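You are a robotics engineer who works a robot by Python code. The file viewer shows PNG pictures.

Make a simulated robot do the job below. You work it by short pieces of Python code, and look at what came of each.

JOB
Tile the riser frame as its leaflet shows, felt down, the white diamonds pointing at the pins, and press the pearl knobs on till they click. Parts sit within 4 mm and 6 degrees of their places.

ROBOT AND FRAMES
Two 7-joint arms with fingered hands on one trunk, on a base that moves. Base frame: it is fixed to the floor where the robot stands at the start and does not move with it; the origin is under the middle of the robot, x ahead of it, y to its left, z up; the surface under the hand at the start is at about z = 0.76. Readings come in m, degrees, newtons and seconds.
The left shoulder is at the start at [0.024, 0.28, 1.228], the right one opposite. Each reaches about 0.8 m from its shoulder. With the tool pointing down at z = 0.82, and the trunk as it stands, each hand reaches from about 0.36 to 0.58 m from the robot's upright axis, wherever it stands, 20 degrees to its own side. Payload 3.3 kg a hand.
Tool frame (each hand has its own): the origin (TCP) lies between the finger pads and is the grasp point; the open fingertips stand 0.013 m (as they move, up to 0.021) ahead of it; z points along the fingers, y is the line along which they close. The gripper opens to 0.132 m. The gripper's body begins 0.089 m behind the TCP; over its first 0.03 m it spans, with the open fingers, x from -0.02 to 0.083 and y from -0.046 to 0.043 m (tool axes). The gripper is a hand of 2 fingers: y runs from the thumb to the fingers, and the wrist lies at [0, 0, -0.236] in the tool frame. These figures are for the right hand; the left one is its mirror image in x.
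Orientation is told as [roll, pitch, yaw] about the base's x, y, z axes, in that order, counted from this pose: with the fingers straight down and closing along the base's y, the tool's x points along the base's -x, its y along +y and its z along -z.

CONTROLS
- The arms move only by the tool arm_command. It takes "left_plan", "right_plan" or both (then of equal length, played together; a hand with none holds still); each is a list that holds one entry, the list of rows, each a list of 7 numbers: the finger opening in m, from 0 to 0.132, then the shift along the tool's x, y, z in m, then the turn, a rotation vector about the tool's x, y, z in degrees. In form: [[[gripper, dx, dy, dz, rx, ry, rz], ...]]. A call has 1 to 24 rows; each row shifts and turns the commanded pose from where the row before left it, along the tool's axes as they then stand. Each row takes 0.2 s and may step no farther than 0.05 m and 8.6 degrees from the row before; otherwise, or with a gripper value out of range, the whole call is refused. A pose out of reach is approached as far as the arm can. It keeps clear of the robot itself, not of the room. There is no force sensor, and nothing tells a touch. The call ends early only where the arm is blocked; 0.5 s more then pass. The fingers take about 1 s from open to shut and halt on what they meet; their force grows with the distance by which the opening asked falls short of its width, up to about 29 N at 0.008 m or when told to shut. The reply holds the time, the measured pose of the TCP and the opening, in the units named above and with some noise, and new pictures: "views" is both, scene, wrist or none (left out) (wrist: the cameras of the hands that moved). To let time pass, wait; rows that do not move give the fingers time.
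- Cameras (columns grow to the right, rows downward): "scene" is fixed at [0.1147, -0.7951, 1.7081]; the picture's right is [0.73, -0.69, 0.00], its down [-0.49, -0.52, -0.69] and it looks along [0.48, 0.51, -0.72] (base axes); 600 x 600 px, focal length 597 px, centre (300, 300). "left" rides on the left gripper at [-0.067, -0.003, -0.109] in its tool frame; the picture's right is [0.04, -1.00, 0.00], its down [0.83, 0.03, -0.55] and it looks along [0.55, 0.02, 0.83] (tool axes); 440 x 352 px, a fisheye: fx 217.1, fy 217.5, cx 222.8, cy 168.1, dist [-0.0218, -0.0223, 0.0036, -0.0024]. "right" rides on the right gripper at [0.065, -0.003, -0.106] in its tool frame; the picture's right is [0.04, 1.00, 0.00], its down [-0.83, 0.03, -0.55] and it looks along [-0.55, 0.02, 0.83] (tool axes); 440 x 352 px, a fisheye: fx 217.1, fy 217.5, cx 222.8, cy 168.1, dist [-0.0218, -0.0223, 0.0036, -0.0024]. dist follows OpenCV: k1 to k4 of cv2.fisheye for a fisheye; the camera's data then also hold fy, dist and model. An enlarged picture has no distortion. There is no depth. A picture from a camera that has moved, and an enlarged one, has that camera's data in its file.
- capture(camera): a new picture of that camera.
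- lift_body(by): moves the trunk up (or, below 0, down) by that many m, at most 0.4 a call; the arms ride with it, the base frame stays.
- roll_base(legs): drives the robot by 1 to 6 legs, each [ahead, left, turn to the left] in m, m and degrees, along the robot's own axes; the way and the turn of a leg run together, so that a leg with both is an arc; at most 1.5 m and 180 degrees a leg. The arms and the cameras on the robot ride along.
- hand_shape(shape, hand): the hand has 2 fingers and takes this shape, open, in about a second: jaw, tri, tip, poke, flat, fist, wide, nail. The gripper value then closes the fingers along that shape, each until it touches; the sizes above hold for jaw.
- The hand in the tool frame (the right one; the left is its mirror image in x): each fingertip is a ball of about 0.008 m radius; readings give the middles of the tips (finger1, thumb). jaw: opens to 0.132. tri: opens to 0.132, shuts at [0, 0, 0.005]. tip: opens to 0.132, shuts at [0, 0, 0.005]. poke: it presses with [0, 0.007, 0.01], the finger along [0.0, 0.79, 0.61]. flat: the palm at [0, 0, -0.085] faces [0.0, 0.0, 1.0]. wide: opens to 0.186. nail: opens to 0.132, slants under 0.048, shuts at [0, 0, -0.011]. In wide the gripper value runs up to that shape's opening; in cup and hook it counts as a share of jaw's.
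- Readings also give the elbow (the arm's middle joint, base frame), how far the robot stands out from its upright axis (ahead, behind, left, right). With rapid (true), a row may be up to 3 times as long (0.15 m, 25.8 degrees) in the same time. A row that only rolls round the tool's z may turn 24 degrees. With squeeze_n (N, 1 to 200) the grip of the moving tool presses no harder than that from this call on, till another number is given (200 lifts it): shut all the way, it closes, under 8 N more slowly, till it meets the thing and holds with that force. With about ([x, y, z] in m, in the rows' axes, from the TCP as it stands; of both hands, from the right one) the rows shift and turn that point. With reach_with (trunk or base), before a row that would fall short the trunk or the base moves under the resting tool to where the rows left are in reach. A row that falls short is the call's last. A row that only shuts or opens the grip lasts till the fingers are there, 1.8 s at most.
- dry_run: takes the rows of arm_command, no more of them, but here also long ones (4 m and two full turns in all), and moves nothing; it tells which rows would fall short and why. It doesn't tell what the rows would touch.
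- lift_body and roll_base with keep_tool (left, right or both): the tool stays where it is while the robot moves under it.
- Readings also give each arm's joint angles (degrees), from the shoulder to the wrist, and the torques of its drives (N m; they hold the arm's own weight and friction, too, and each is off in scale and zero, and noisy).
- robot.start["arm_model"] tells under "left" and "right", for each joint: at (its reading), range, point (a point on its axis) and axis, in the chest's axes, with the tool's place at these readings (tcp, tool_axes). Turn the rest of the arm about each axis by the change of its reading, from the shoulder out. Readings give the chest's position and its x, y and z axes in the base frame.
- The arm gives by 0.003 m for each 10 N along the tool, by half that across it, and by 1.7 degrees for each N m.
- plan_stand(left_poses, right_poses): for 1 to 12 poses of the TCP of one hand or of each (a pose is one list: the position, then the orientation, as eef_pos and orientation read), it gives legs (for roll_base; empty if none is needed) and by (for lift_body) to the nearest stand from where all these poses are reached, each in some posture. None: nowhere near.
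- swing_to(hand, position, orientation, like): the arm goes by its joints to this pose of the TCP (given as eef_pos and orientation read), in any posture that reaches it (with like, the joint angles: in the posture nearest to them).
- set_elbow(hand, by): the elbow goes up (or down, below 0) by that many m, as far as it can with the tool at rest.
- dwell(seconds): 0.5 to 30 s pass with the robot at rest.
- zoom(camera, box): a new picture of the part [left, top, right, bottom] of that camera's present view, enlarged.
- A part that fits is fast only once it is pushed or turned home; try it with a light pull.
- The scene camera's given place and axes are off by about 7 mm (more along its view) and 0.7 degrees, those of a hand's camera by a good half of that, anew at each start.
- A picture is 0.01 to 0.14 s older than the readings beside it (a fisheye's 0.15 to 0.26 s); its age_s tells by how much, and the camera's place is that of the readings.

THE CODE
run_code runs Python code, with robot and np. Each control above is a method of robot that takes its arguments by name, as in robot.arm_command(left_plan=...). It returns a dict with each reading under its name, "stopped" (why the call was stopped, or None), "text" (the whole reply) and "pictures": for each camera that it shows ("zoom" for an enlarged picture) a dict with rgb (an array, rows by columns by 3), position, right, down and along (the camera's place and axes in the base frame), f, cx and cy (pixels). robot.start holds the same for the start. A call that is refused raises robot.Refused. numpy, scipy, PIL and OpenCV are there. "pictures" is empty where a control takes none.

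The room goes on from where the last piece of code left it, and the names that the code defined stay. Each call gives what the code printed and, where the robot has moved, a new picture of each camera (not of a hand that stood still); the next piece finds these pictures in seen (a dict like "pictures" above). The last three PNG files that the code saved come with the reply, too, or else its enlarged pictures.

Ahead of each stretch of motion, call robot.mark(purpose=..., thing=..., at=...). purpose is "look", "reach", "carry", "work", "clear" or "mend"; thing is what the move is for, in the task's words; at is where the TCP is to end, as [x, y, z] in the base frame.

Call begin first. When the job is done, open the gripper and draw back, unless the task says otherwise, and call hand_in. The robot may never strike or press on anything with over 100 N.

Request:
begin()

```text
The code runs in /workdir/runs/start0.
t: 0.0
left_eef_pos: [0.2825, -0.0317, 1.076]
left_orientation: [-0.1, 0.1, -0.1]
left_width: 0.132
left_shape: jaw
left_fingertips: [[0.0005, 0.0737, 0.005], [0.0, -0.0746, 0.0047]]
left_joint angles: [123.8, -14.7, -88.9, 86.9, -83.7, 31.8, -76.3]
left_joint torques: [10.24, 5.39, 3.64, -2.24, 0.1, -0.18, 0.08]
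left_elbow: [0.2529, 0.1794, 1.3749]
right_eef_pos: [0.2891, -0.3237, 1.0473]
right_orientation: [0.0, 0.0, -0.1]
right_width: 0.132
right_shape: jaw
right_fingertips: [[0.0004, 0.0743, 0.005], [0.0, -0.0736, 0.0044]]
right_joint angles: [-28.3, 134.4, 42.9, 133.7, -64.7, 29.0, 77.6]
right_joint torques: [8.3, 4.78, 3.54, -2.16, -0.03, 0.11, 0.02]
right_elbow: [0.15, -0.4744, 1.4083]
trunk travel left (down, up): [-0.509, 0.252]
robot x, y, heading: [-0.0016, 0.0002, -0.2]
stands out: [0.374, 0.28, 0.341, 0.551]
chest position: [0.0066, -0.0017, 1.2285]
chest axes: [[0.9998, 0.0, -0.0207], [0.0, 1.0, 0.0019], [0.0207, -0.0019, 0.9998]]
at 0 s; pictures: scene, right, left
```

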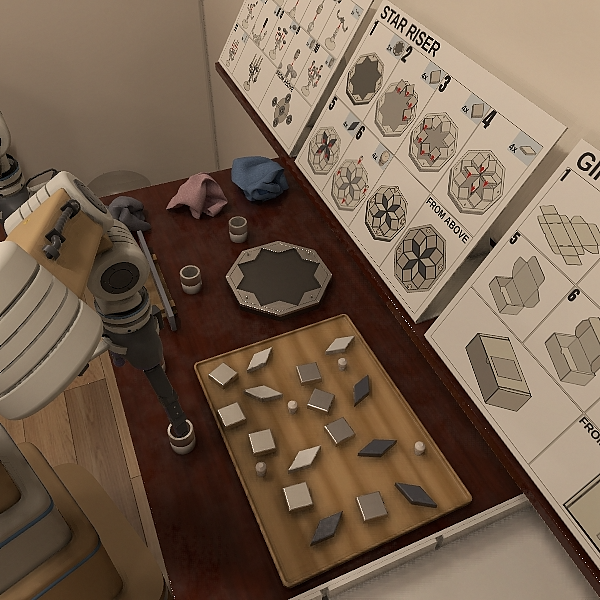

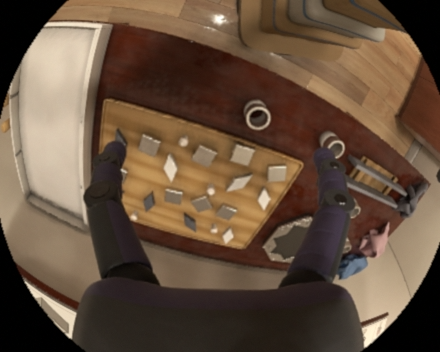

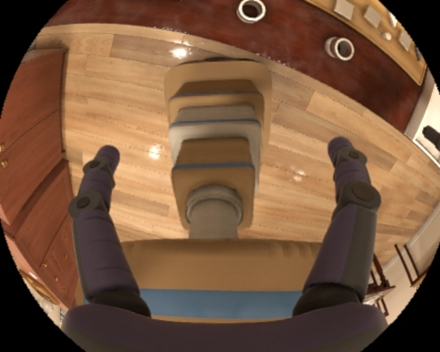

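```python
from PIL import Image
import cv2
def save(p,name):
    Image.fromarray(p['rgb']).save(name)
Z={}
for n,b in dict(leaf=[300,0,560,300],frame=[220,220,340,340],tray=[180,300,480,600]).items():
    r=robot.zoom(camera='scene',box=b); Z[n]=r['pictures']['zoom']; save(Z[n],n+'.png')
    print({k:(v if k!='rgb' else v.shape) for k,v in Z[n].items()})
print(robot.start.keys())
print(robot.start['arm_model'])
```

```text
{'position': array([ 0.1147, -0.7951,  1.7081]), 'right': array([ 0.7266, -0.6871,  0.    ]), 'down': array([-0.494 , -0.5224, -0.695 ]), 'along': array([ 0.4775,  0.505 , -0.719 ]), 'f': 1193.6, 'cx': 40.0, 'cy': 600.0, 'age_s': 0.085, 'rgb': (600, 600, 3)}
{'position': array([ 0.1147, -0.7951,  1.7081]), 'right': array([ 0.7266, -0.6871,  0.    ]), 'down': array([-0.494 , -0.5224, -0.695 ]), 'along': array([ 0.4775,  0.505 , -0.719 ]), 'f': 2984.0, 'cx': 400.0, 'cy': 400.0, 'age_s': 0.085, 'rgb': (600, 600, 3)}
{'position': array([ 0.1147, -0.7951,  1.7081]), 'right': array([ 0.7266, -0.6871,  0.    ]), 'down': array([-0.494 , -0.5224, -0.695 ]), 'along': array([ 0.4775,  0.505 , -0.719 ]), 'f': 1193.6, 'cx': 240.0, 'cy': 0.0, 'age_s': 0.085, 'rgb': (600, 600, 3)}
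dict_keys(['stopped', 'text', 't', 'left_eef_pos', 'left_orientation', 'left_width', 'left_shape', 'left_fingertips', 'left_joint angles', 'left_joint torques', 'left_elbow', 'right_eef_pos', 'right_orientation', 'right_width', 'right_shape', 'right_fingertips', 'right_joint angles', 'right_joint torques', 'right_elbow', 'trunk travel left (down, up)', 'robot x, y, heading', 'stands out', 'chest position', 'chest axes', 'pictures', 'arm_model'])
{'left': {'at': [123.75, -14.66, -88.89, 86.91, -83.72, 31.8, -76.31], 'range': [[-66.0, 170.0], [-23.0, 147.0], [-147.0, 147.0], [2.0, 144.0], [-84.0, 84.0], [-115.0, 115.0], [-172.0, 172.0]], 'point': [[0.0163, 0.2165, 0.0005], [0.0163, 0.2826, 0.0004], [0.0864, 0.2606, 0.0476], [0.2438, 0.1818, 0.1542], [0.2318, -0.0178, 0.1511], [0.2694, -0.0268, 0.0918], [0.2706, -0.027, 0.0368]], 'axis': [[0.0, -1.0, 0.0019], [-0.5581, 0.0016, 0.8298], [-0.8028, 0.252, -0.5404], [0.5539, -0.0203, -0.8323], [-0.8135, 0.1995, -0.5463], [0.2366, 0.9716, 0.0024], [-0.0228, 0.003, 0.9997]], 'slides': [False, False, False, False, False, False, False], 'tcp': [0.2748, -0.0276, -0.1445], 'tool_axes': [[-0.9997, 0.0, -0.0228], [0.0001, 1.0, -0.003], [0.0228, -0.003, -0.9997]]}, 'right': {'at': [-28.26, 134.38, 42.91, 133.7, -64.73, 28.98, 77.65], 'range': [[-66.0, 170.0], [-23.0, 147.0], [-147.0, 147.0], [2.0, 144.0], [-84.0, 84.0], [-115.0, 115.0], [-172.0, 172.0]], 'point': [[0.0163, -0.2118, 0.0013], [0.0163, -0.2778, 0.0014], [0.0451, -0.3402, 0.0555], [0.137, -0.4721, 0.1839], [0.2411, -0.3116, 0.1255], [0.276, -0.3192, 0.0644], [0.2773, -0.3194, 0.0094]], 'axis': [[0.0, -1.0, 0.0019], [-0.8822, 0.0009, 0.4709], [0.3293, -0.7136, 0.6184], [-0.3541, 0.5138, 0.7814], [0.8428, -0.1868, 0.5048], [0.2154, 0.9765, 0.0019], [0.0231, -0.0032, -0.9997]],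 'slides': [False, False, False, False, False, False, False], 'tcp': [0.2815, -0.32, -0.1719], 'tool_axes': [[-0.9997, 0.0015, -0.0232], [0.0015, 1.0, -0.0032], [0.0231, -0.0032, -0.9997]]}}
at 0 s; pictures: leaf.png, frame.png, tray.png
```

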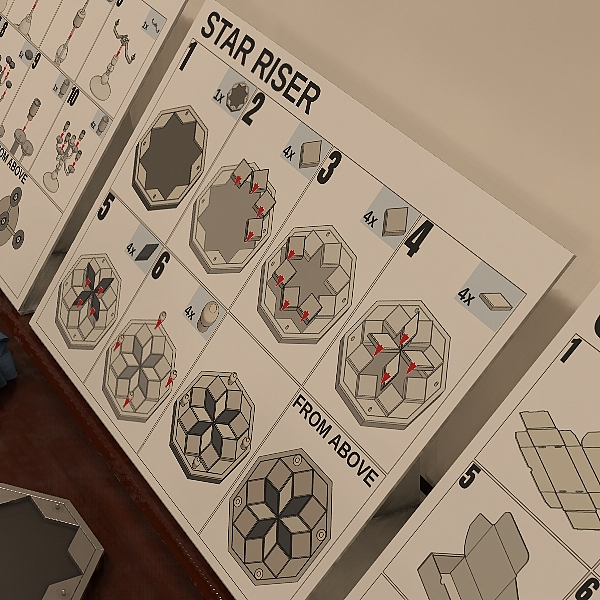

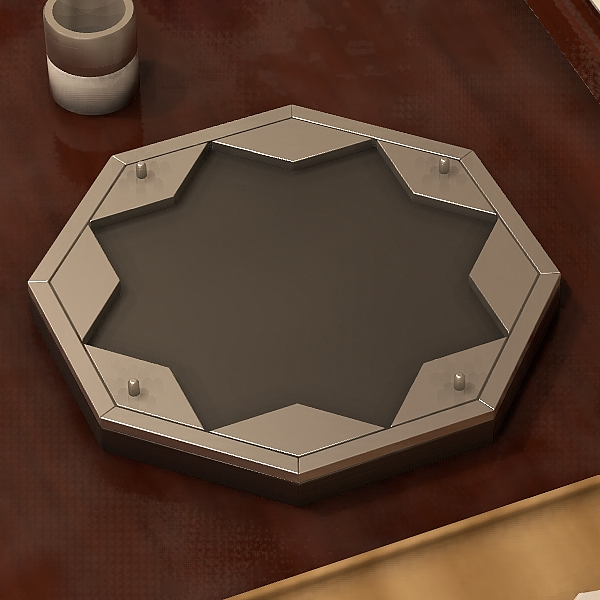

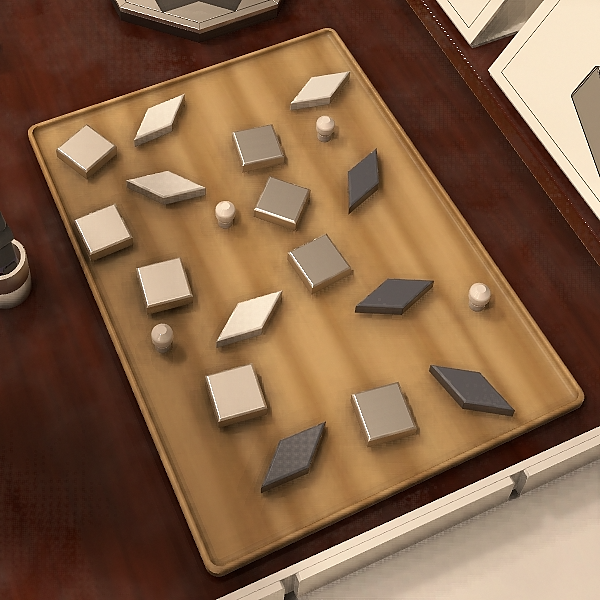

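```python
for n,b in dict(l1=[340,20,450,130],l2=[400,90,540,230],l3=[300,105,410,215]).items():
    r=robot.zoom(camera='scene',box=b); Z[n]=r['pictures']['zoom']; save(Z[n],n+'.png')
```

```text
at 0 s; pictures: l1.png, l2.png, l3.png
```

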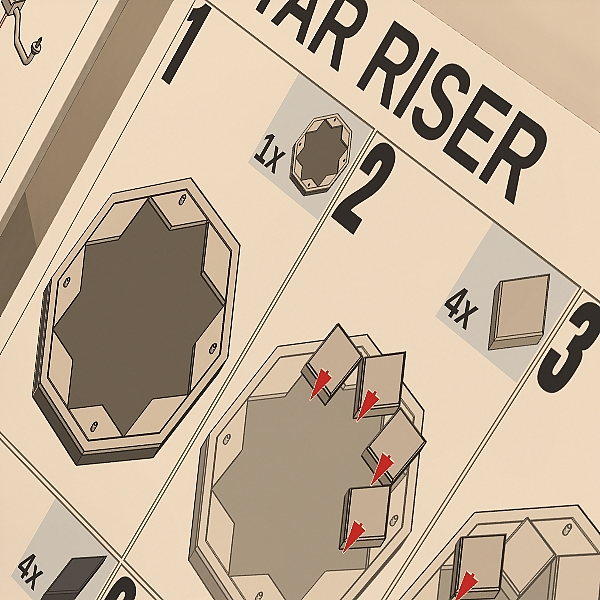

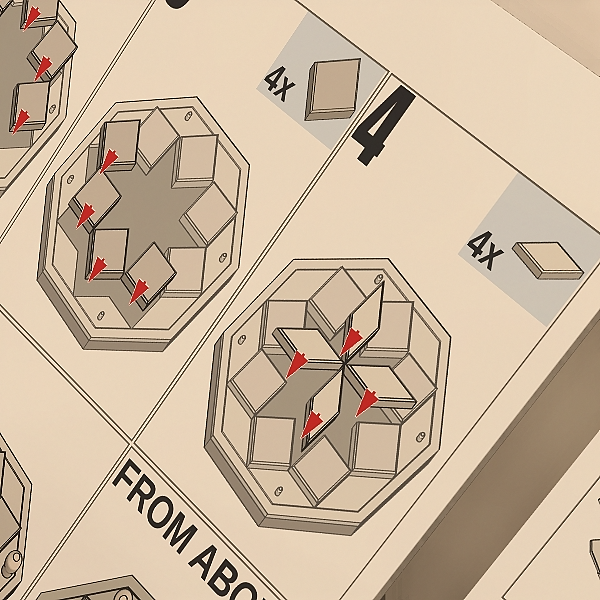

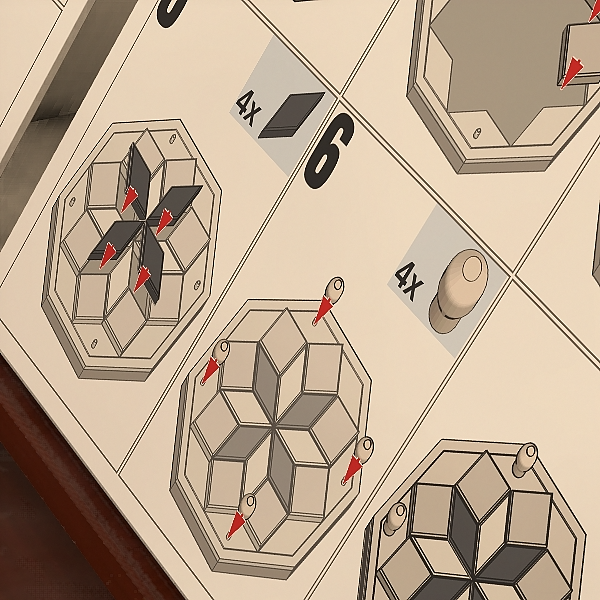

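```python
for n,b in dict(l4=[360,185,470,295],t1=[195,335,305,445],t2=[285,320,395,430]).items():
    r=robot.zoom(camera='scene',box=b); Z[n]=r['pictures']['zoom']; save(Z[n],n+'.png')
```

```text
at 0 s; pictures: l4.png, t1.png, t2.png
```

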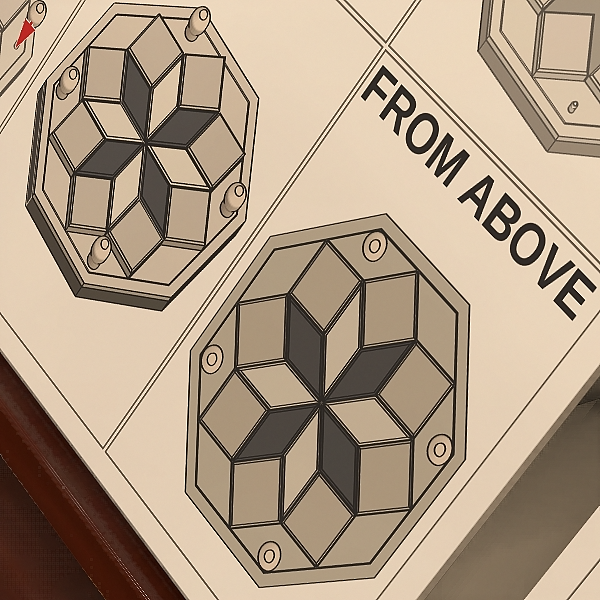

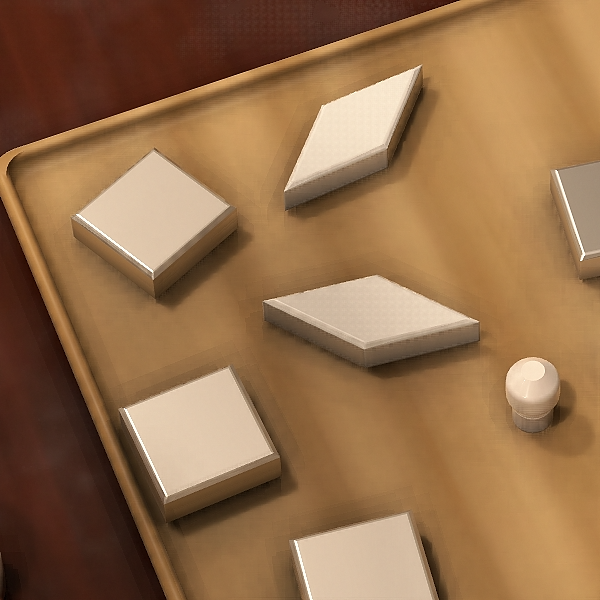

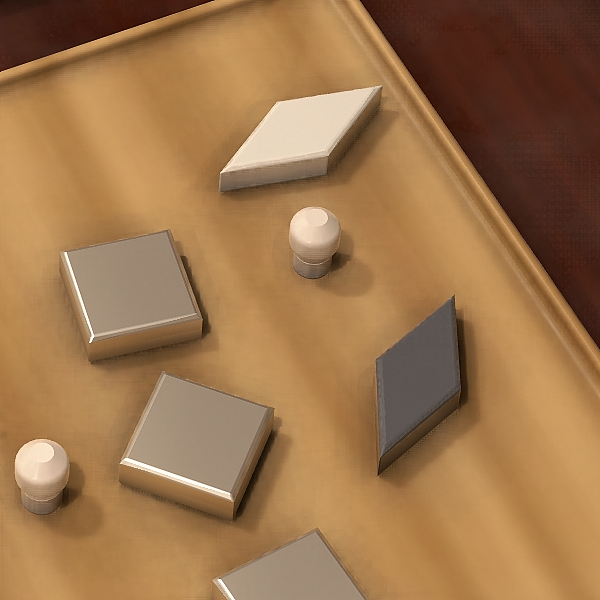

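```python
for n,b in dict(t3=[235,415,345,525],t4=[335,415,445,525],t5=[295,465,405,575]).items():
    r=robot.zoom(camera='scene',box=b); Z[n]=r['pictures']['zoom']; save(Z[n],n+'.png')
```

```text
at 0 s; pictures: t3.png, t4.png, t5.png
```

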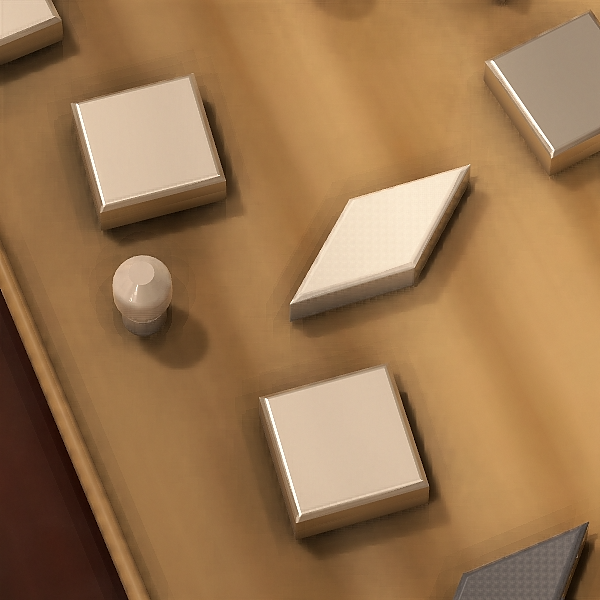

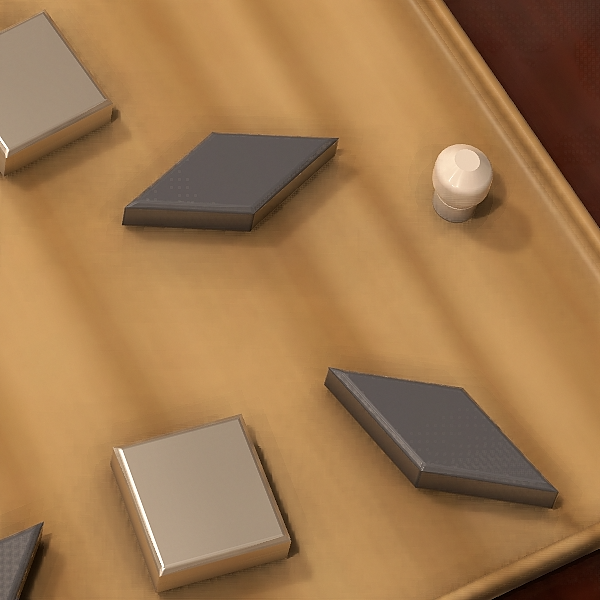

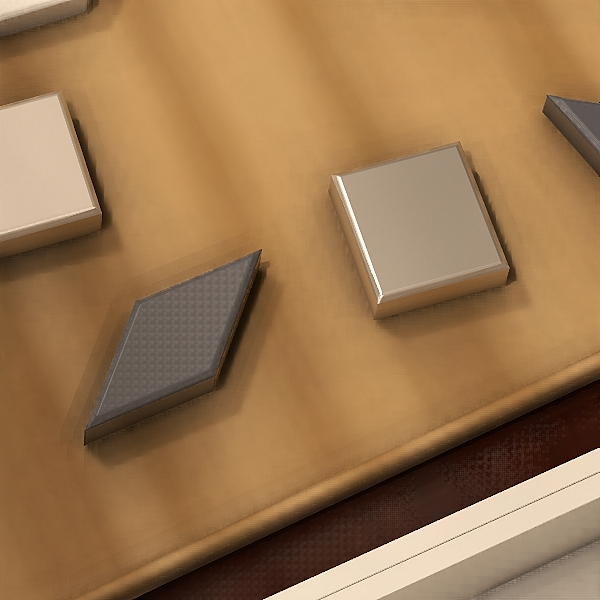

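```python
def ray(p,u,v):
    d=p['along']+p['right']*(u-p['cx'])/p['f']+p['down']*(v-p['cy'])/p['f']
    return d/np.linalg.norm(d)
def hit(p,u,v,z):
    d=ray(p,u,v); return p['position']+d*(z-p['position'][2])/d[2]
np.set_printoptions(precision=4,suppress=True,linewidth=160)
p=Z['frame']
outer=[(292,105),(470,150),(560,274),(494,410),(299,474),(100,417),(27,283),(113,155)]
P=np.array([hit(p,u,v,0.78) for u,v in outer]);print(P,P.mean(0),np.linalg.norm(P-np.roll(P,1,0),axis=1))
star=[(212,141),(293,161),(375,139),(414,194),(497,215),(470,274),(508,337),(423,364),(390,427),(297,404),(203,430),(170,368),(84,344),(120,282),(90,222),(174,197)]
P=np.array([hit(p,u,v,0.78) for u,v in star]);print(P,P.mean(0),np.linalg.norm(P-np.roll(P,1,0),axis=1),np.linalg.norm(P-P.mean(0),axis=1))
p=Z['tray']
for u,v in [(28,130),(332,28),(585,402),(215,577)]: print(hit(p,u,v,0.77))
p=Z['t3']
P=np.array([hit(p,u,v,0.777) for u,v in [(260,398),(386,365),(429,485),(298,523)]]);print(P,np.linalg.norm(P-np.roll(P,1,0),axis=1))
for k in Z: print(k,Z[k]['f'],Z[k]['cx'],Z[k]['cy'])
print(robot.start['pictures']['right'].keys())
for k,v in robot.start['pictures']['right'].items():
    if k!='rgb':print(k,v)
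```

```text
[[ 0.8284  0.0348  0.78  ]
 [ 0.8675 -0.047   0.78  ]
 [ 0.8378 -0.1354  0.78  ]
 [ 0.7564 -0.1754  0.78  ]
 [ 0.6702 -0.1455  0.78  ]
 [ 0.6303 -0.0619  0.78  ]
 [ 0.6595  0.0252  0.78  ]
 [ 0.7431  0.0658  0.78  ]] [ 0.7491 -0.0549  0.78  ] [0.0907 0.0907 0.0933 0.0907 0.0913 0.0926 0.0919 0.0929]
[[ 0.7834  0.0413  0.78  ]
 [ 0.8017  0.0045  0.78  ]
 [ 0.8403 -0.0105  0.78  ]
 [ 0.827  -0.0512  0.78  ]
 [ 0.8448 -0.0879  0.78  ]
 [ 0.8083 -0.1075  0.78  ]
 [ 0.7923 -0.1479  0.78  ]
 [ 0.7534 -0.1342  0.78  ]
 [ 0.7169 -0.152   0.78  ]
 [ 0.6971 -0.1144  0.78  ]
 [ 0.6575 -0.0982  0.78  ]
 [ 0.6714 -0.06    0.78  ]
 [ 0.6535 -0.0226  0.78  ]
 [ 0.6903 -0.0031  0.78  ]
 [ 0.7057  0.0371  0.78  ]
 [ 0.7448  0.0237  0.78  ]] [ 0.7493 -0.0552  0.78  ] [0.0424 0.0411 0.0414 0.0428 0.0408 0.0415 0.0434 0.0412 0.0406 0.0425 0.0428 0.0407 0.0414 0.0417 0.0431 0.0414] [0.1024 0.0794 0.1014 0.0778 0.101  0.0789 0.1022 0.0792 0.1021 0.0789 0.1014 0.0781 0.1012 0.0787 0.1021 0.079 ]
[ 0.4625 -0.1221  0.77  ]
[ 0.7806 -0.234   0.77  ]
[ 0.6277 -0.6667  0.77  ]
[ 0.3134 -0.5578  0.77  ]
[[ 0.4133 -0.4373  0.777 ]
 [ 0.4487 -0.4559  0.777 ]
 [ 0.4314 -0.4926  0.777 ]
 [ 0.3949 -0.4743  0.777 ]] [0.0413 0.04   0.0406 0.0408]
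leaf 1193.6 40.0 600.0
frame 2984.0 400.0 400.0
tray 1193.6 240.0 0.0
l1 3255.2 -218.2 1527.3
l2 2557.7 -428.6 900.0
l3 3255.2 0.0 1063.6
l4 3255.2 -327.3 627.3
t1 3255.2 572.7 -190.9
t2 3255.2 81.8 -109.1
t3 3255.2 354.5 -627.3
t4 3255.2 -190.9 -627.3
t5 3255.2 27.3 -900.0
dict_keys(['position', 'right', 'down', 'along', 'f', 'cx', 'cy', 'fy', 'dist', 'model', 'age_s', 'rgb'])
position [ 0.2235 -0.3276  1.153 ]
right [-0.0385  0.9992  0.0004]
down [0.8328 0.0319 0.5526]
along [ 0.5522  0.0216 -0.8334]
f 217.1
cx 222.8
cy 168.1
fy 217.5
dist [-0.0218 -0.0223  0.0036 -0.0024]
model fisheye
age_s 0.166
at 0 s; pictures: none, as the robot has not moved
```

```python
r=robot.zoom(camera='scene',box=[0,250,350,600]); Z['base']=r['pictures']['zoom']; save(Z['base'],'base.png')
r=robot.zoom(camera='left',box=[100,0,340,200]); Z['lb']=r['pictures']['zoom']; save(Z['lb'],'lb.png')
r=robot.zoom(camera='right',box=[90,60,360,280]); Z['rb']=r['pictures']['zoom']; save(Z['rb'],'rb.png')
for k in ['lb','rb']: print({a:(v if a!='rgb' else v.shape) for a,v in Z[k].items()})
poses=[[0.83,-0.055,0.78,0,0,0],[0.75,0.04,0.78,0,0,0],[0.67,-0.055,0.78,0,0,0],[0.72,-0.27,0.78,0,0,0],[0.6,-0.6,0.78,0,0,0],[0.4,-0.55,0.78,0,0,0],[0.5,-0.17,0.78,0,0,0]]
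print(robot.plan_stand(right_poses=poses)['text'])
print(robot.plan_stand(right_poses=poses[:4])['text'])
print(robot.plan_stand(right_poses=poses[:3])['text'])
```

```text
{'position': array([ 0.3509, -0.0351,  1.1846]), 'right': array([-0.0421, -0.9992, -0.0007]), 'down': array([-0.8317,  0.0346,  0.5542]), 'along': array([-0.5537,  0.0239, -0.8323]), 'f': 247.3, 'cx': 227.5, 'cy': 354.6, 'age_s': 0.196, 'rgb': (440, 440, 3)}
{'position': array([ 0.2235, -0.3276,  1.153 ]), 'right': array([-0.0385,  0.9992,  0.0004]), 'down': array([0.8328, 0.0319, 0.5526]), 'along': array([ 0.5522,  0.0216, -0.8334]), 'f': 262.4, 'cx': 214.5, 'cy': 215.7, 'age_s': 0.166, 'rgb': (440, 440, 3)}
legs: None
by: None
legs: [[0.075, 0.075, 0.0], [0.0, 0.0, 60.0]]
by: -0.2
legs: [[0.075, 0.075, 0.0], [0.0, 0.0, 60.0]]
by: -0.2
at 0 s; pictures: scene, base.png, lb.png, rb.png
```

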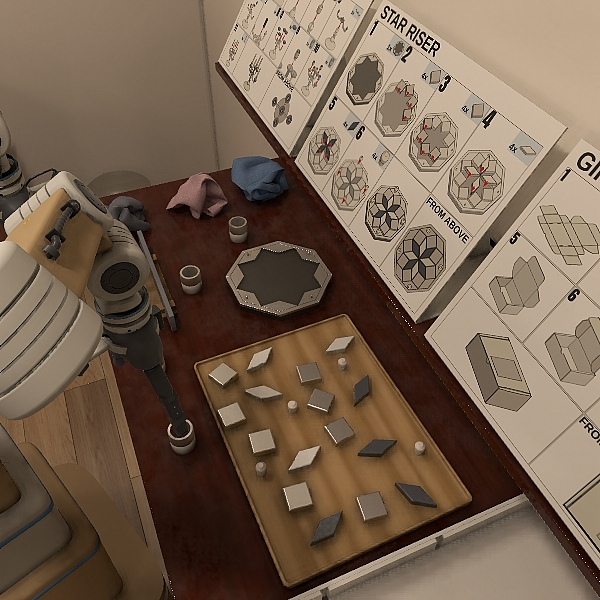

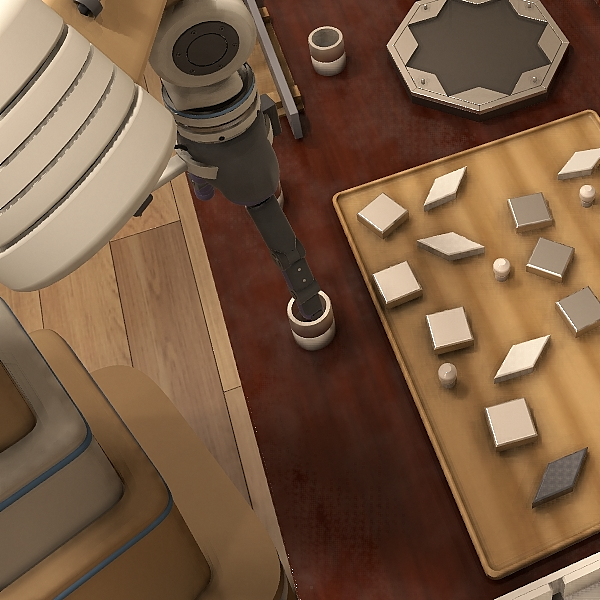

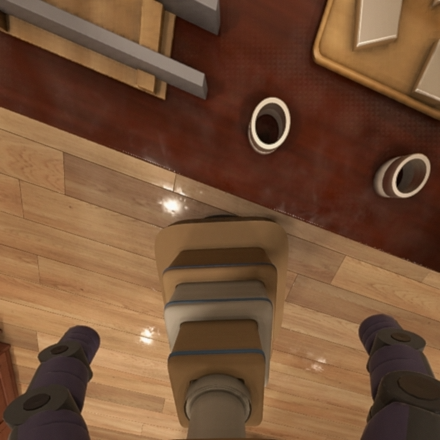

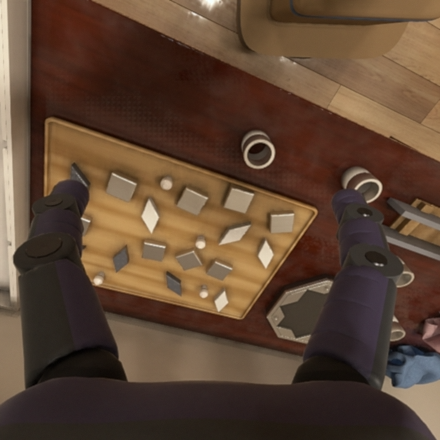

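```python
p=Z['base']
for u,v in [(205,255),(250,420),(290,570)]: print('edge',hit(p,u,v,0.76))
p=Z['lb']
for u,v in [(0,107),(180,172),(437,272)]: print('edge l',hit(p,u,v,0.76))
p=Z['rb']
for u,v in [(95,0),(300,85),(440,170)]: print('edge r',hit(p,u,v,0.76))
def tri(obs):
    A=np.zeros((3,3));b=np.zeros(3)
    for p,u,v in obs:
        d=ray(p,u,v);M=np.eye(3)-np.outer(d,d);A+=M;b+=M@p['position']
    X=np.linalg.solve(A,b)
    return X,[np.linalg.norm(np.cross(ray(p,u,v),X-p['position'])) for p,u,v in obs]
print('cup',tri([(Z['base'],310,312),(Z['lb'],408,174),(Z['rb'],259,153)]))
print('tray corner',tri([(Z['base'],334,197),(Z['lb'],315,57),(Z['rb'],317,212)]))
print('base corner',tri([(Z['lb'],284,226),(Z['rb'],246,50)]),tri([(Z['base'],282,580),(Z['lb'],284,226),(Z['rb'],246,50)]))
print('base corner L',tri([(Z['base'],115,367),(Z['lb'],158,228)]))
print('cup2',tri([(Z['lb'],270,120),(Z['rb'],367,187)]))
print('cup3',hit(Z['base'],326,38,0.81))
print(robot.dry_run(right_plan=[[[0.05,-0.3,0.1,0.2,0,0,0]]])['text'])
```

```text
edge [ 0.3149 -0.0831  0.76  ]
edge [ 0.2434 -0.2822  0.76  ]
edge [ 0.191  -0.4257  0.76  ]
edge l [0.4482 0.2431 0.76  ]
edge l [0.3743 0.03   0.76  ]
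edge l [ 0.2209 -0.383   0.76  ]
edge r [ 0.1885 -0.4679  0.76  ]
edge r [ 0.2678 -0.2101  0.76  ]
edge r [0.3817 0.0423 0.76  ]
cup (array([ 0.3502, -0.2573,  0.8078]), [np.float64(0.007401027569343242), np.float64(0.007733356529915483), np.float64(0.005183257593126659)])
tray corner (array([ 0.4628, -0.136 ,  0.7775]), [np.float64(0.0068301576410276085), np.float64(0.005215851380643998), np.float64(0.00753845970641937)])
base corner (array([ 0.2389, -0.2297,  0.2082]), [np.float64(0.002136556654555462), np.float64(0.0021365566545555803)]) (array([ 0.2326, -0.2262,  0.2236]), [np.float64(0.01518612224236537), np.float64(0.006107581270098916), np.float64(0.009950694700558975)])
base corner L (array([0.2298, 0.2212, 0.2231]), [np.float64(0.022478370867360514), np.float64(0.02247837086736054)])
cup2 (array([ 0.4103, -0.0848,  0.7881]), [np.float64(0.0076050591089294), np.float64(0.007605059108929489)])
cup3 [0.5945 0.0627 0.81  ]
right hand would fall short: row 1 (row 1: joint 1, 2 at its end (1 is at the shoulder); short by 0.217 m and 0.0 degrees; the last pose is in reach with the trunk moved by -0.1 m; with reach_with the robot looks for a place from which the rows are in reach)
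right fingertips at the last pose, as now bent (base frame): [[0.588, -0.149, 0.844], [0.587, -0.297, 0.844]]
at 0 s; pictures: scene
```

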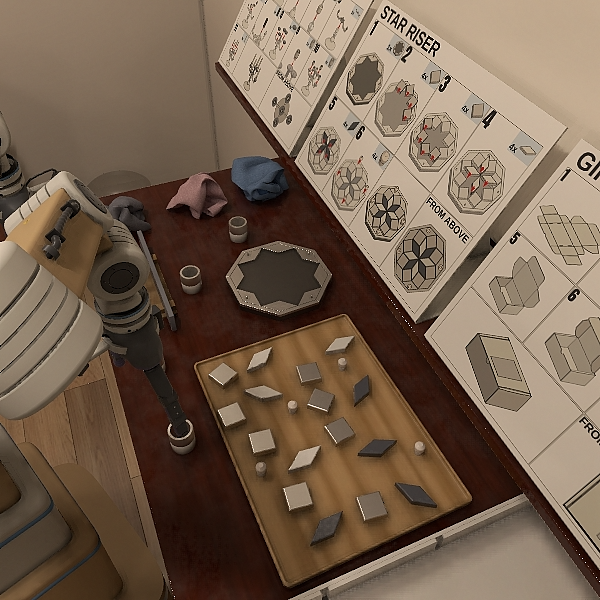

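```python
r=robot.zoom(camera='scene',box=[110,330,230,450]); Z['fing']=r['pictures']['zoom']; save(Z['fing'],'fing.png')
r=robot.zoom(camera='left',box=[150,40,290,180]); Z['lb2']=r['pictures']['zoom']; save(Z['lb2'],'lb2.png')
r=robot.zoom(camera='right',box=[70,120,170,240]); Z['rf']=r['pictures']['zoom']; save(Z['rf'],'rf.png')
```

```text
at 0 s; pictures: fing.png, lb2.png, rf.png
```

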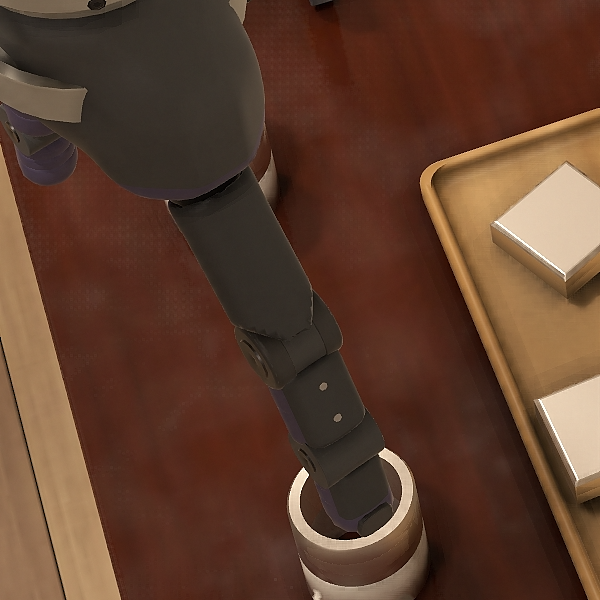

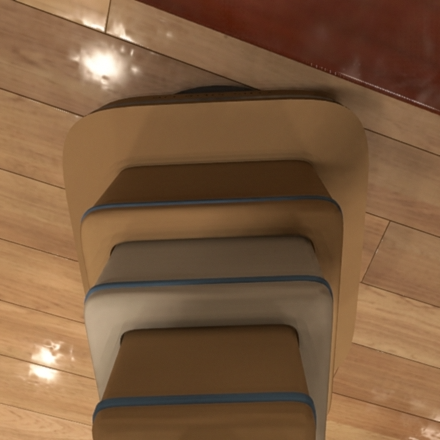

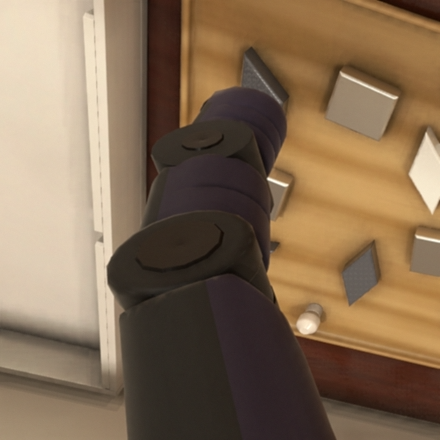

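```python
from scipy.spatial.transform import Rotation as Rot
from scipy.optimize import least_squares
AM=robot.start['arm_model']
def fk(side,q,allp=False):
    m=AM[side]; R=np.eye(3); t=np.zeros(3); pts=[]
    for i in range(7):
        a=np.array(m['axis'][i]); a=a/np.linalg.norm(a); p=np.array(m['point'][i])
        pts.append(R@p+t)
        Ri=Rot.from_rotvec(a*np.radians(q[i]-m['at'][i])).as_matrix()
        t=R@(p-Ri@p)+t; R=R@Ri
    T=np.array(m['tool_axes']).T
    if allp: return R@np.array(m['tcp'])+t,R@T,np.array(pts)
    return R@np.array(m['tcp'])+t,R@T
R0=np.diag([-1.,1,-1])
def ori2R(o): return Rot.from_euler('xyz',o,degrees=True).as_matrix()@R0
def R2ori(R): return Rot.from_matrix(R@R0.T).as_euler('xyz',degrees=True)
def ik(side,pos,R,q0,margin=3):
    rg=np.array(AM[side]['range']); lo=rg[:,0]+margin; hi=rg[:,1]-margin
    def f(q):
        p,Rq=fk(side,q); return np.r_[(p-pos)*100,Rot.from_matrix(Rq@R.T).as_rotvec()*20,(q-q0)*1e-4]
    s=least_squares(f,np.clip(q0,lo+.01,hi-.01),bounds=(lo,hi),max_nfev=60)
    return s.x,np.linalg.norm(s.fun[:6])/100
print(fk('right',robot.start['right_joint angles'],True))
p=Z['lb2']
for u,v in [(65,150),(368,150),(215,99),(215,86)]: print(hit(p,u,v,0.22),hit(p,u,v,0.05))
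# shoulder-wrist distance
for q4 in [2,10,20,40,60]:
    q=np.array(AM['right']['at']);q[3]=q4
    for q5 in [-60,0,60]:
        q[4]=q5
        P,R,pts=fk('right',q,True); w=P-0.236*R[:,2]
        print(q4,q5,np.linalg.norm(w-pts[1]).round(3),end=' | ')
    print()
```

```text
(array([ 0.2813, -0.3199, -0.1721]), array([[-0.9997,  0.0003,  0.022 ],
       [ 0.0003,  1.    , -0.003 ],
       [-0.0221, -0.0031, -0.9997]]), array([[ 0.0163, -0.2118,  0.0013],
       [ 0.0163, -0.2778,  0.0014],
       [ 0.0451, -0.3402,  0.0555],
       [ 0.1372, -0.472 ,  0.1839],
       [ 0.2412, -0.3115,  0.1253],
       [ 0.2761, -0.3191,  0.0642],
       [ 0.2773, -0.3193,  0.0092]]))
[0.2037 0.2316 0.22  ] [0.1777 0.2786 0.05  ]
[ 0.1836 -0.2458  0.22  ] [ 0.1541 -0.2829  0.05  ]
[ 0.2646 -0.0087  0.22  ] [ 0.2494 -0.0041  0.05  ]
[ 0.2817 -0.0097  0.22  ] [ 0.2695 -0.0052  0.05  ]
2 -60 0.529 | 2 0 0.561 | 2 60 0.529 | 
10 -60 0.531 | 10 0 0.563 | 10 60 0.531 | 
20 -60 0.53 | 20 0 0.562 | 20 60 0.53 | 
40 -60 0.517 | 40 0 0.546 | 40 60 0.517 | 
60 -60 0.487 | 60 0 0.514 | 60 60 0.488 |
at 0 s; pictures: none, as the robot has not moved
```

```python
p=Z['tray']
rough=dict(S1=(86,147),S2=(103,227),S3=(164,280),S4=(236,391),S5=(258,144),S6=(282,198),S7=(320,259),S8=(383,409),
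 W1=(160,117),W2=(166,184),W3=(320,87),W4=(249,317),D1=(364,179),D2=(395,294),D3=(472,388),D4=(294,455))
RP={k:hit(p,*v,0.778) for k,v in rough.items()}
for k,v in dict(K1=(325,122),K2=(225,208),K3=(162,332),K4=(480,291)).items(): RP[k]=hit(p,*v,0.79)
for k,v in dict(P1=(140,165),P2=(444,160),P3=(460,376),P4=(133,381)).items(): RP[k]=hit(Z['frame'],*v,0.788)
RP['C']=np.array([0.7493,-0.0552,0.78])
th=np.radians(-19.5);U=np.array([np.cos(th),np.sin(th),0]);V=np.array([-np.sin(th),np.cos(th),0])
for k,v in RP.items(): print(k,v,'u %.3f v %.3f'%(v@U,v@V))
for e in [[0.3149,-0.0831,0],[0.191,-0.4257,0],[0.4482,0.2431,0],[0.2209,-0.383,0],[0.1885,-0.4679,0],[0.3817,0.0423,0]]: print(np.array(e)@U)
for su in [0.33,0.35,0.38,0.42]:
    best=min((max(np.hypot(v@U-su,v@V-sv) for v in RP.values()),sv) for sv in np.arange(-0.2,0.2,0.005))
    print(su,best)
```

```text
S1 [ 0.488  -0.1832  0.778 ] u 0.521 v -0.010
S2 [ 0.4427 -0.2657  0.778 ] u 0.506 v -0.103
S3 [ 0.4472 -0.3457  0.778 ] u 0.537 v -0.177
S4 [ 0.4225 -0.4648  0.778 ] u 0.553 v -0.297
S5 [ 0.6115 -0.2951  0.778 ] u 0.675 v -0.074
S6 [ 0.5842 -0.3557  0.778 ] u 0.669 v -0.140
S7 [ 0.5628 -0.4256  0.778 ] u 0.673 v -0.213
S8 [ 0.4988 -0.5583  0.778 ] u 0.657 v -0.360
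W1 [ 0.5642 -0.2045  0.778 ] u 0.600 v -0.004
W2 [ 0.5158 -0.2693  0.778 ] u 0.576 v -0.082
W3 [ 0.7071 -0.2865  0.778 ] u 0.762 v -0.034
W4 [ 0.4768 -0.4234  0.778 ] u 0.591 v -0.240
D1 [ 0.6558 -0.3937  0.778 ] u 0.750 v -0.152
D2 [ 0.5851 -0.4951  0.778 ] u 0.717 v -0.271
D3 [ 0.5657 -0.5966  0.778 ] u 0.732 v -0.374
D4 [ 0.4191 -0.5354  0.778 ] u 0.574 v -0.365
K1 [ 0.6711 -0.3272  0.79  ] u 0.742 v -0.084
K2 [ 0.5325 -0.3333  0.79  ] u 0.613 v -0.136
K3 [ 0.4092 -0.3879  0.79  ] u 0.515 v -0.229
K4 [ 0.6347 -0.5476  0.79  ] u 0.781 v -0.304
P1 [0.7423 0.0443 0.788 ] u 0.685 v 0.290
P2 [ 0.8473 -0.0501  0.788 ] u 0.815 v 0.236
P3 [ 0.7545 -0.1562  0.788 ] u 0.763 v 0.105
P4 [ 0.6499 -0.0614  0.788 ] u 0.633 v 0.159
C [ 0.7493 -0.0552  0.78  ] u 0.725 v 0.198
0.32457715554725336
0.32214610477442235
0.34134346882778466
0.3360775324687965
0.33387615050635705
0.345686227004296
0.33 (np.float64(0.5439792080050985), np.float64(-0.009999999999999842))
0.35 (np.float64(0.527640527792726), np.float64(-0.009999999999999842))
0.38 (np.float64(0.5027437291430206), np.float64(-0.014999999999999847))
0.42 (np.float64(0.4718055950046916), np.float64(-0.01999999999999985))
at 0 s; pictures: none, as the robot has not moved
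```

```python
def Rz(a): return Rot.from_euler('z',a,degrees=True).as_matrix()
rg=np.array(AM['right']['range'])
def ikm(pos,q0):
    # position + tool down, maximise margins of joints 1..6
    lo=rg[:6,0];hi=rg[:6,1]
    def f(q):
        p,Rq=fk('right',np.r_[q,0]); m=np.minimum(q-lo,hi-q)
        return np.r_[(p-pos)*1000,(Rq[:2,2])*300,np.maximum(0,25-m)*0.03]
    s=least_squares(f,np.clip(q0,lo+.01,hi-.01),bounds=(lo,hi),max_nfev=40)
    return s.x,np.linalg.norm(s.fun[:5]),np.minimum(s.x-lo,hi-s.x).min()
import time
t0=time.time()
for hd in [55,70.5,85]:
  for h in [-0.12,-0.2,-0.26]:
    Rb=Rz(hd); sh=0.345*U-0.01*V
    base=sh-Rb@np.array([0.023,-0.28,0]); chest=base+Rb@np.array([0.007,-0.002,0])+np.array([0,0,1.2285+h])
    out=[]
    for k in ['P1','P2','P4','S1','S2','W3','D3','D4','K4']:
        o=[]
        for z in [0.775,0.85]:
            pos=Rb.T@(np.r_[RP[k][:2],z]-chest)
            q,e,m=ikm(pos,np.array([-10,120,40,70,-40,40.]))
            o.append('%d'%m if e<1.5 else 'X%d'%e)
        out.append(k+':'+'/'.join(o))
    print(hd,h,'base u,v %.3f %.3f'%(base@U,base@V),' '.join(out))
print(time.time()-t0)
```

```text
55 -0.12 base u,v 0.069 0.043 P1:4/14 P2:X15/5 P4:30/25 S1:X21/X39 S2:X14/X42 W3:34/24 D3:X2/13 D4:0/0 K4:0/27
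55 -0.2 base u,v 0.069 0.043 P1:14/8 P2:6/6 P4:24/18 S1:X40/X37 S2:X43/X55 W3:24/16 D3:13/18 D4:0/X40 K4:27/23
55 -0.26 base u,v 0.069 0.043 P1:9/0 P2:7/5 P4:19/10 S1:X39/X18 S2:X52/X70 W3:18/9 D3:17/16 D4:X41/X32 K4:25/24
70.5 -0.12 base u,v 0.065 -0.033 P1:16/24 P2:X1/16 P4:28/24 S1:X21/X40 S2:X14/X71 W3:24/17 D3:X5/2 D4:X60/X62 K4:0/11
70.5 -0.2 base u,v 0.065 -0.033 P1:24/16 P2:17/19 P4:24/16 S1:X41/X39 S2:X72/X91 W3:16/9 D3:2/2 D4:X63/X73 K4:11/13
70.5 -0.26 base u,v 0.065 -0.033 P1:18/8 P2:20/16 P4:18/8 S1:X41/X35 S2:X87/X110 W3:11/4 D3:3/X494 D4:X70/X388 K4:13/11
85 -0.12 base u,v 0.080 -0.102 P1:30/27 P2:16/32 P4:24/20 S1:X21/X48 S2:X14/X32 W3:20/5 D3:X8/X5 D4:X133/X132 K4:X2/3
85 -0.2 base u,v 0.080 -0.102 P1:27/20 P2:31/28 P4:19/10 S1:X49/X59 S2:X32/X126 W3:5/0 D3:X5/X510 D4:X132/X140 K4:3/1
85 -0.26 base u,v 0.080 -0.102 P1:22/12 P2:30/24 P4:12/4 S1:X57/X71 S2:X121/X146 W3:1/0 D3:X9/X509 D4:X138/X389 K4:2/X500
10.502631664276123
at 0 s; pictures: none, as the robot has not moved
```

```python
m=AM['right'];AX=np.array(m['axis']);AX/=np.linalg.norm(AX,axis=1)[:,None];PT=np.array(m['point']);AT=np.array(m['at']);TCP0=np.array(m['tcp']);T0=np.array(m['tool_axes']).T
def skew(a): return np.array([[0,-a[2],a[1]],[a[2],0,-a[0]],[-a[1],a[0],0]])
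KS=[skew(a) for a in AX]
def fkb(Q):
    n=len(Q);R=np.tile(np.eye(3),(n,1,1));t=np.zeros((n,3));ax=[];pt=[]
    for i in range(7):
        ax.append(R@AX[i]);pt.append(R@PT[i]+t)
        a=np.radians(Q[:,i]-AT[i])[:,None,None]
        Ri=np.eye(3)+np.sin(a)*KS[i]+(1-np.cos(a))*(KS[i]@KS[i])
        t=np.einsum('nij,nj->ni',R,PT[i]-Ri@PT[i])+t;R=R@Ri
    return R@TCP0+t,R@T0,np.stack(ax,1),np.stack(pt,1)
def ikb(POS,Q,it=40):
    Q=Q.copy();lo=rg[:,0];hi=rg[:,1]
    for k in range(it):
        p,R,ax,pt=fkb(Q);z=R[:,:,2]
        e=np.c_[POS-p,0.3*(np.array([0,0,-1.])-z)]
        J=np.concatenate([np.cross(ax,p[:,None]-pt),0.3*np.cross(ax,z[:,None])],2).transpose(0,2,1)
        Ji=J.transpose(0,2,1)@np.linalg.inv(J@J.transpose(0,2,1)+1e-4*np.eye(6))
        g=(np.exp(-(Q-lo)/10)-np.exp(-(hi-Q)/10))*(0.25 if k<it-6 else 0)
        dq=np.einsum('nij,nj->ni',Ji,e)+g-np.einsum('nij,nj->ni',Ji@J,g)
        dq*=np.minimum(1,0.35/(np.abs(dq).max(1,keepdims=True)+1e-9))
        Q=np.clip(Q+np.degrees(dq),lo,hi)
    p,R,ax,pt=fkb(Q)
    err=np.linalg.norm(np.c_[POS-p,0.3*(np.array([0,0,-1.])-R[:,:,2])],axis=1)
    mg=np.minimum(Q-lo,hi-Q)[:,:6]; mg[:,3]=np.minimum(Q[:,3]-20,hi[3]-Q[:,3])
    return Q,err,mg.min(1),pt
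keys=list(RP)
def evalstand(hd,su,sv,h,zs=(0.775,0.83),q0=(-20,125,40,90,-45,35,0)):
    Rb=Rz(hd); base=su*U+sv*V-Rb@np.array([0.023,-0.28,0]); chest=base+Rb@np.array([0.007,-0.002,0])+np.array([0,0,1.2285+h])
    POS=np.array([Rb.T@(np.r_[RP[k][:2],z]-chest) for k in keys for z in zs])
    Q,e,mg,pt=ikb(POS,np.tile(np.array(q0,float),(len(POS),1)))
    s=np.where(e<1e-3,mg,-e*1000).reshape(len(keys),-1).min(1)
    return s,base,Q
res=[];t0=time.time()
for hd in [20,30,40,50,60,70]:
  for su in [0.29,0.32,0.35,0.38]:
    for sv in [-0.08,-0.04,0,0.04]:
      S=np.array([evalstand(hd,su,sv,h)[0] for h in [0.02,-0.04,-0.1,-0.15,-0.2]])
      near=[keys.index(k) for k in ['S1','S2','S3','S4','P4','C']]
      rest=[i for i,k in enumerate(keys) if k not in ['S1','S2','S3','S4']]
      res.append((min(S[:,near].min(1).max(),S[:,rest].min(1).max()),hd,su,sv,S[:,near].min(1).round(),S[:,rest].min(1).round(),S.min(1).max()))
res.sort(key=lambda r:-r[0])
for r in res[:20]: print(r)
print(time.time()-t0)
```

```text
(np.float64(-214.99949335163245), 20, 0.38, -0.04, array([-207., -166., -516., -521., -522.]), array([-284., -215., -610., -590., -444.]), np.float64(-214.99949335163245))
(np.float64(-251.6759512579117), 30, 0.35, 0.04, array([-154., -316., -617., -606., -452.]), array([-252., -298., -445., -468., -569.]), np.float64(-251.6759512579117))
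(np.float64(-265.52123643404195), 30, 0.32, -0.08, array([-245., -167., -406., -423., -430.]), array([-630., -266., -512., -612., -494.]), np.float64(-265.52123643404195))
(np.float64(-279.5090176225829), 40, 0.29, 0, array([-215., -592., -446., -449., -425.]), array([-288., -280., -503., -468., -562.]), np.float64(-288.33398403549666))
(np.float64(-282.5296707797215), 30, 0.32, 0.04, array([-175., -617., -580., -453., -424.]), array([-283., -519., -527., -444., -723.]), np.float64(-282.5296707797215))
(np.float64(-288.77858204714664), 20, 0.29, -0.04, array([-257., -183., -400., -445., -445.]), array([-377., -289., -428., -439., -439.]), np.float64(-288.77858204714664))
(np.float64(-290.2577613185239), 30, 0.29, -0.04, array([-243., -530., -607., -441., -441.]), array([-317., -290., -420., -432., -431.]), np.float64(-317.4418562267985))
(np.float64(-296.9506541442841), 30, 0.38, -0.08, array([-210., -335., -476., -455., -490.]), array([-297., -507., -513., -448., -506.]), np.float64(-296.9506541442841))
(np.float64(-297.99422474135105), 40, 0.38, -0.08, array([-191., -348., -396., -510., -526.]), array([-298., -483., -481., -541., -468.]), np.float64(-297.99422474135105))
(np.float64(-302.27959084507836), 20, 0.35, 0, array([-193., -465., -440., -586., -586.]), array([-302., -498., -424., -674., -501.]), np.float64(-302.27959084507836))
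(np.float64(-303.8079574147577), 20, 0.32, -0.08, array([-265., -196., -412., -439., -469.]), array([-361., -304., -489., -453., -446.]), np.float64(-303.8079574147577))
(np.float64(-305.01623891106675), 20, 0.35, 0.04, array([-169., -171., -425., -452., -510.]), array([-305., -471., -434., -446., -446.]), np.float64(-305.01623891106675))
(np.float64(-306.85345559961837), 20, 0.35, -0.04, array([-220., -144., -397., -457., -453.]), array([-307., -505., -512., -512., -445.]), np.float64(-306.85345559961837))
(np.float64(-308.94241336558247), 20, 0.32, 0, array([-210., -511., -508., -441., -441.]), array([-309., -475., -421., -432., -444.]), np.float64(-308.94241336558247))
(np.float64(-312.368160546504), 20, 0.29, 0, array([-232., -153., -428., -492., -441.]), array([-367., -312., -408., -428., -434.]), np.float64(-312.368160546504))
(np.float64(-314.02719360705737), 20, 0.38, -0.08, array([-237., -166., -427., -561., -580.]), array([-314., -488., -605., -477., -444.]), np.float64(-314.02719360705737))
(np.float64(-315.23448440328156), 20, 0.29, -0.08, array([-285., -217., -408., -445., -446.]), array([-373., -315., -444., -446., -445.]), np.float64(-315.23448440328156))
(np.float64(-323.4771903860548), 30, 0.35, -0.08, array([-225., -188., -415., -634., -473.]), array([-323., -756., -727., -490., -539.]), np.float64(-323.4771903860548))
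(np.float64(-323.99218622557584), 20, 0.32, 0.04, array([-187., -268., -457., -647., -436.]), array([-405., -324., -392., -446., -446.]), np.float64(-323.99218622557584))
(np.float64(-333.80417020756204), 20, 0.32, -0.04, array([-236., -161., -452., -446., -491.]), array([-334., -494., -470., -440., -509.]), np.float64(-333.80417020756204))
30.730391263961792
at 0 s; pictures: none, as the robot has not moved
```

```python
s,base,Q=evalstand(55,0.345,-0.01,-0.15)
for i,k in enumerate(keys): print(k,round(s[i]),Q[2*i].round(),Q[2*i+1].round())
print(fkb(np.array([AT]))[:2])
```

```text
S1 -587 [-66.  37. 114. 144. -84.  19.   0.] [ 35.  29.  78.  83. -14. 115.   0.]
S2 -411 [ 78.  64. 129.  92. -84. 115.   0.] [ 88.  57. 100. 111. -84. 115.   0.]
S3 -365 [ 94.  86. 126.  74. -84. 115.   0.] [110.  77.  89.  90. -84. 115.   0.]
S4 -301 [ 88. 111. 147.  45. -84. 115.   0.] [ 58. 104. 147.  60. -84. 115.   0.]
S5 -426 [-66.  53.  65.  60.  84. 115.  -0.] [-66.  48.  72.  62.  84. 115.  -0.]
S6 -447 [-35.  55. -59.   2.  84.  81.  -0.] [-66.  50.  75.  58.  84. 115.  -0.]
S7 -256 [-66.  58.  24.  30.  84. 115.  -0.] [ -57.  114. -118.   96.   84.   12.   -0.]
S8 -129 [-66.  48.  -2.   2.  84. 103.  -0.] [ 98. 114. 144.   7. -84. 115.  -0.]
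W1 -451 [-66.  55.  66.  84.  84. 115.   0.] [-66.  47.  77.  89.  84. 115.   0.]
W2 -440 [-66.  42.  60.  78.  84. 115.   0.] [ 99.  51. 112.  85. -84. 115.   0.]
W3 -365 [-66.  67.  98.  82. -84.  -9.   0.] [-66.  53. 122.  96. -84.   1.  -0.]
W4 -393 [-66.  39.  45.  53.  84. 115.   0.] [122.  84.  78.  66. -84. 115.   0.]
D1 -547 [ -63.   23. -105.    2.   84.   19.   -0.] [-66.  45. 117.  80. -84.   2.  -0.]
D2 -493 [-64.  60.   5.   2.  84. 115.  -0.] [-66.  16.  61.  88.   2.  51.   0.]
D3 -415 [-66.  48.  26.  10.  43.  94.   0.] [ 56.  38. 143.  90. -16.  21.   0.]
D4 -172 [103. 121. 144.  15. -84. 113.   0.] [ 80. 117. 147.  32. -84. 115.   0.]
K1 -346 [-66.  54. 104.  90. -84.  -5.  -0.] [-66.  45. 121.  97. -84.   4.  -0.]
K2 -425 [-66.  43.  57.  64.  84. 115.   0.] [-66.  34.  69.  69.  84. 115.   0.]
K3 -379 [ 84. 102. 144.  67. -84. 115.   0.] [ 99.  85.  92.  86. -84. 115.   0.]
K4 -168 [-66.  64. -24.   2.  57.  82.   0.] [-66.  67.   2.   2.  56. 102.  -0.]
P1 10 [-56. 135.  15.  78. -45.  32.  -0.] [-49. 135.  18.  78. -55.  35.  -0.]
P2 -19 [-66. 135. -12.  48.  -8.  58.   0.] [-59. 136. -14.  49. -18.  62.  -0.]
P3 27 [-19. 112. -18.  83. -54.  25.   0.] [-13. 120. -23.  85. -55.  32.   0.]
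P4 25 [-20. 116.  -6. 115. -55.  11.   0.] [-10. 122. -10. 117. -57.  19.   0.]
C 22 [-42. 121.   5.  84. -51.  26.  -0.] [-32. 125.   1.  85. -56.  32.  -0.]
(array([[ 0.2815, -0.32  , -0.1719]]), array([[[-0.9997,  0.0015,  0.0231],
        [ 0.0015,  1.    , -0.0032],
        [-0.0232, -0.0032, -0.9997]]]))
at 0 s; pictures: none, as the robot has not moved
```

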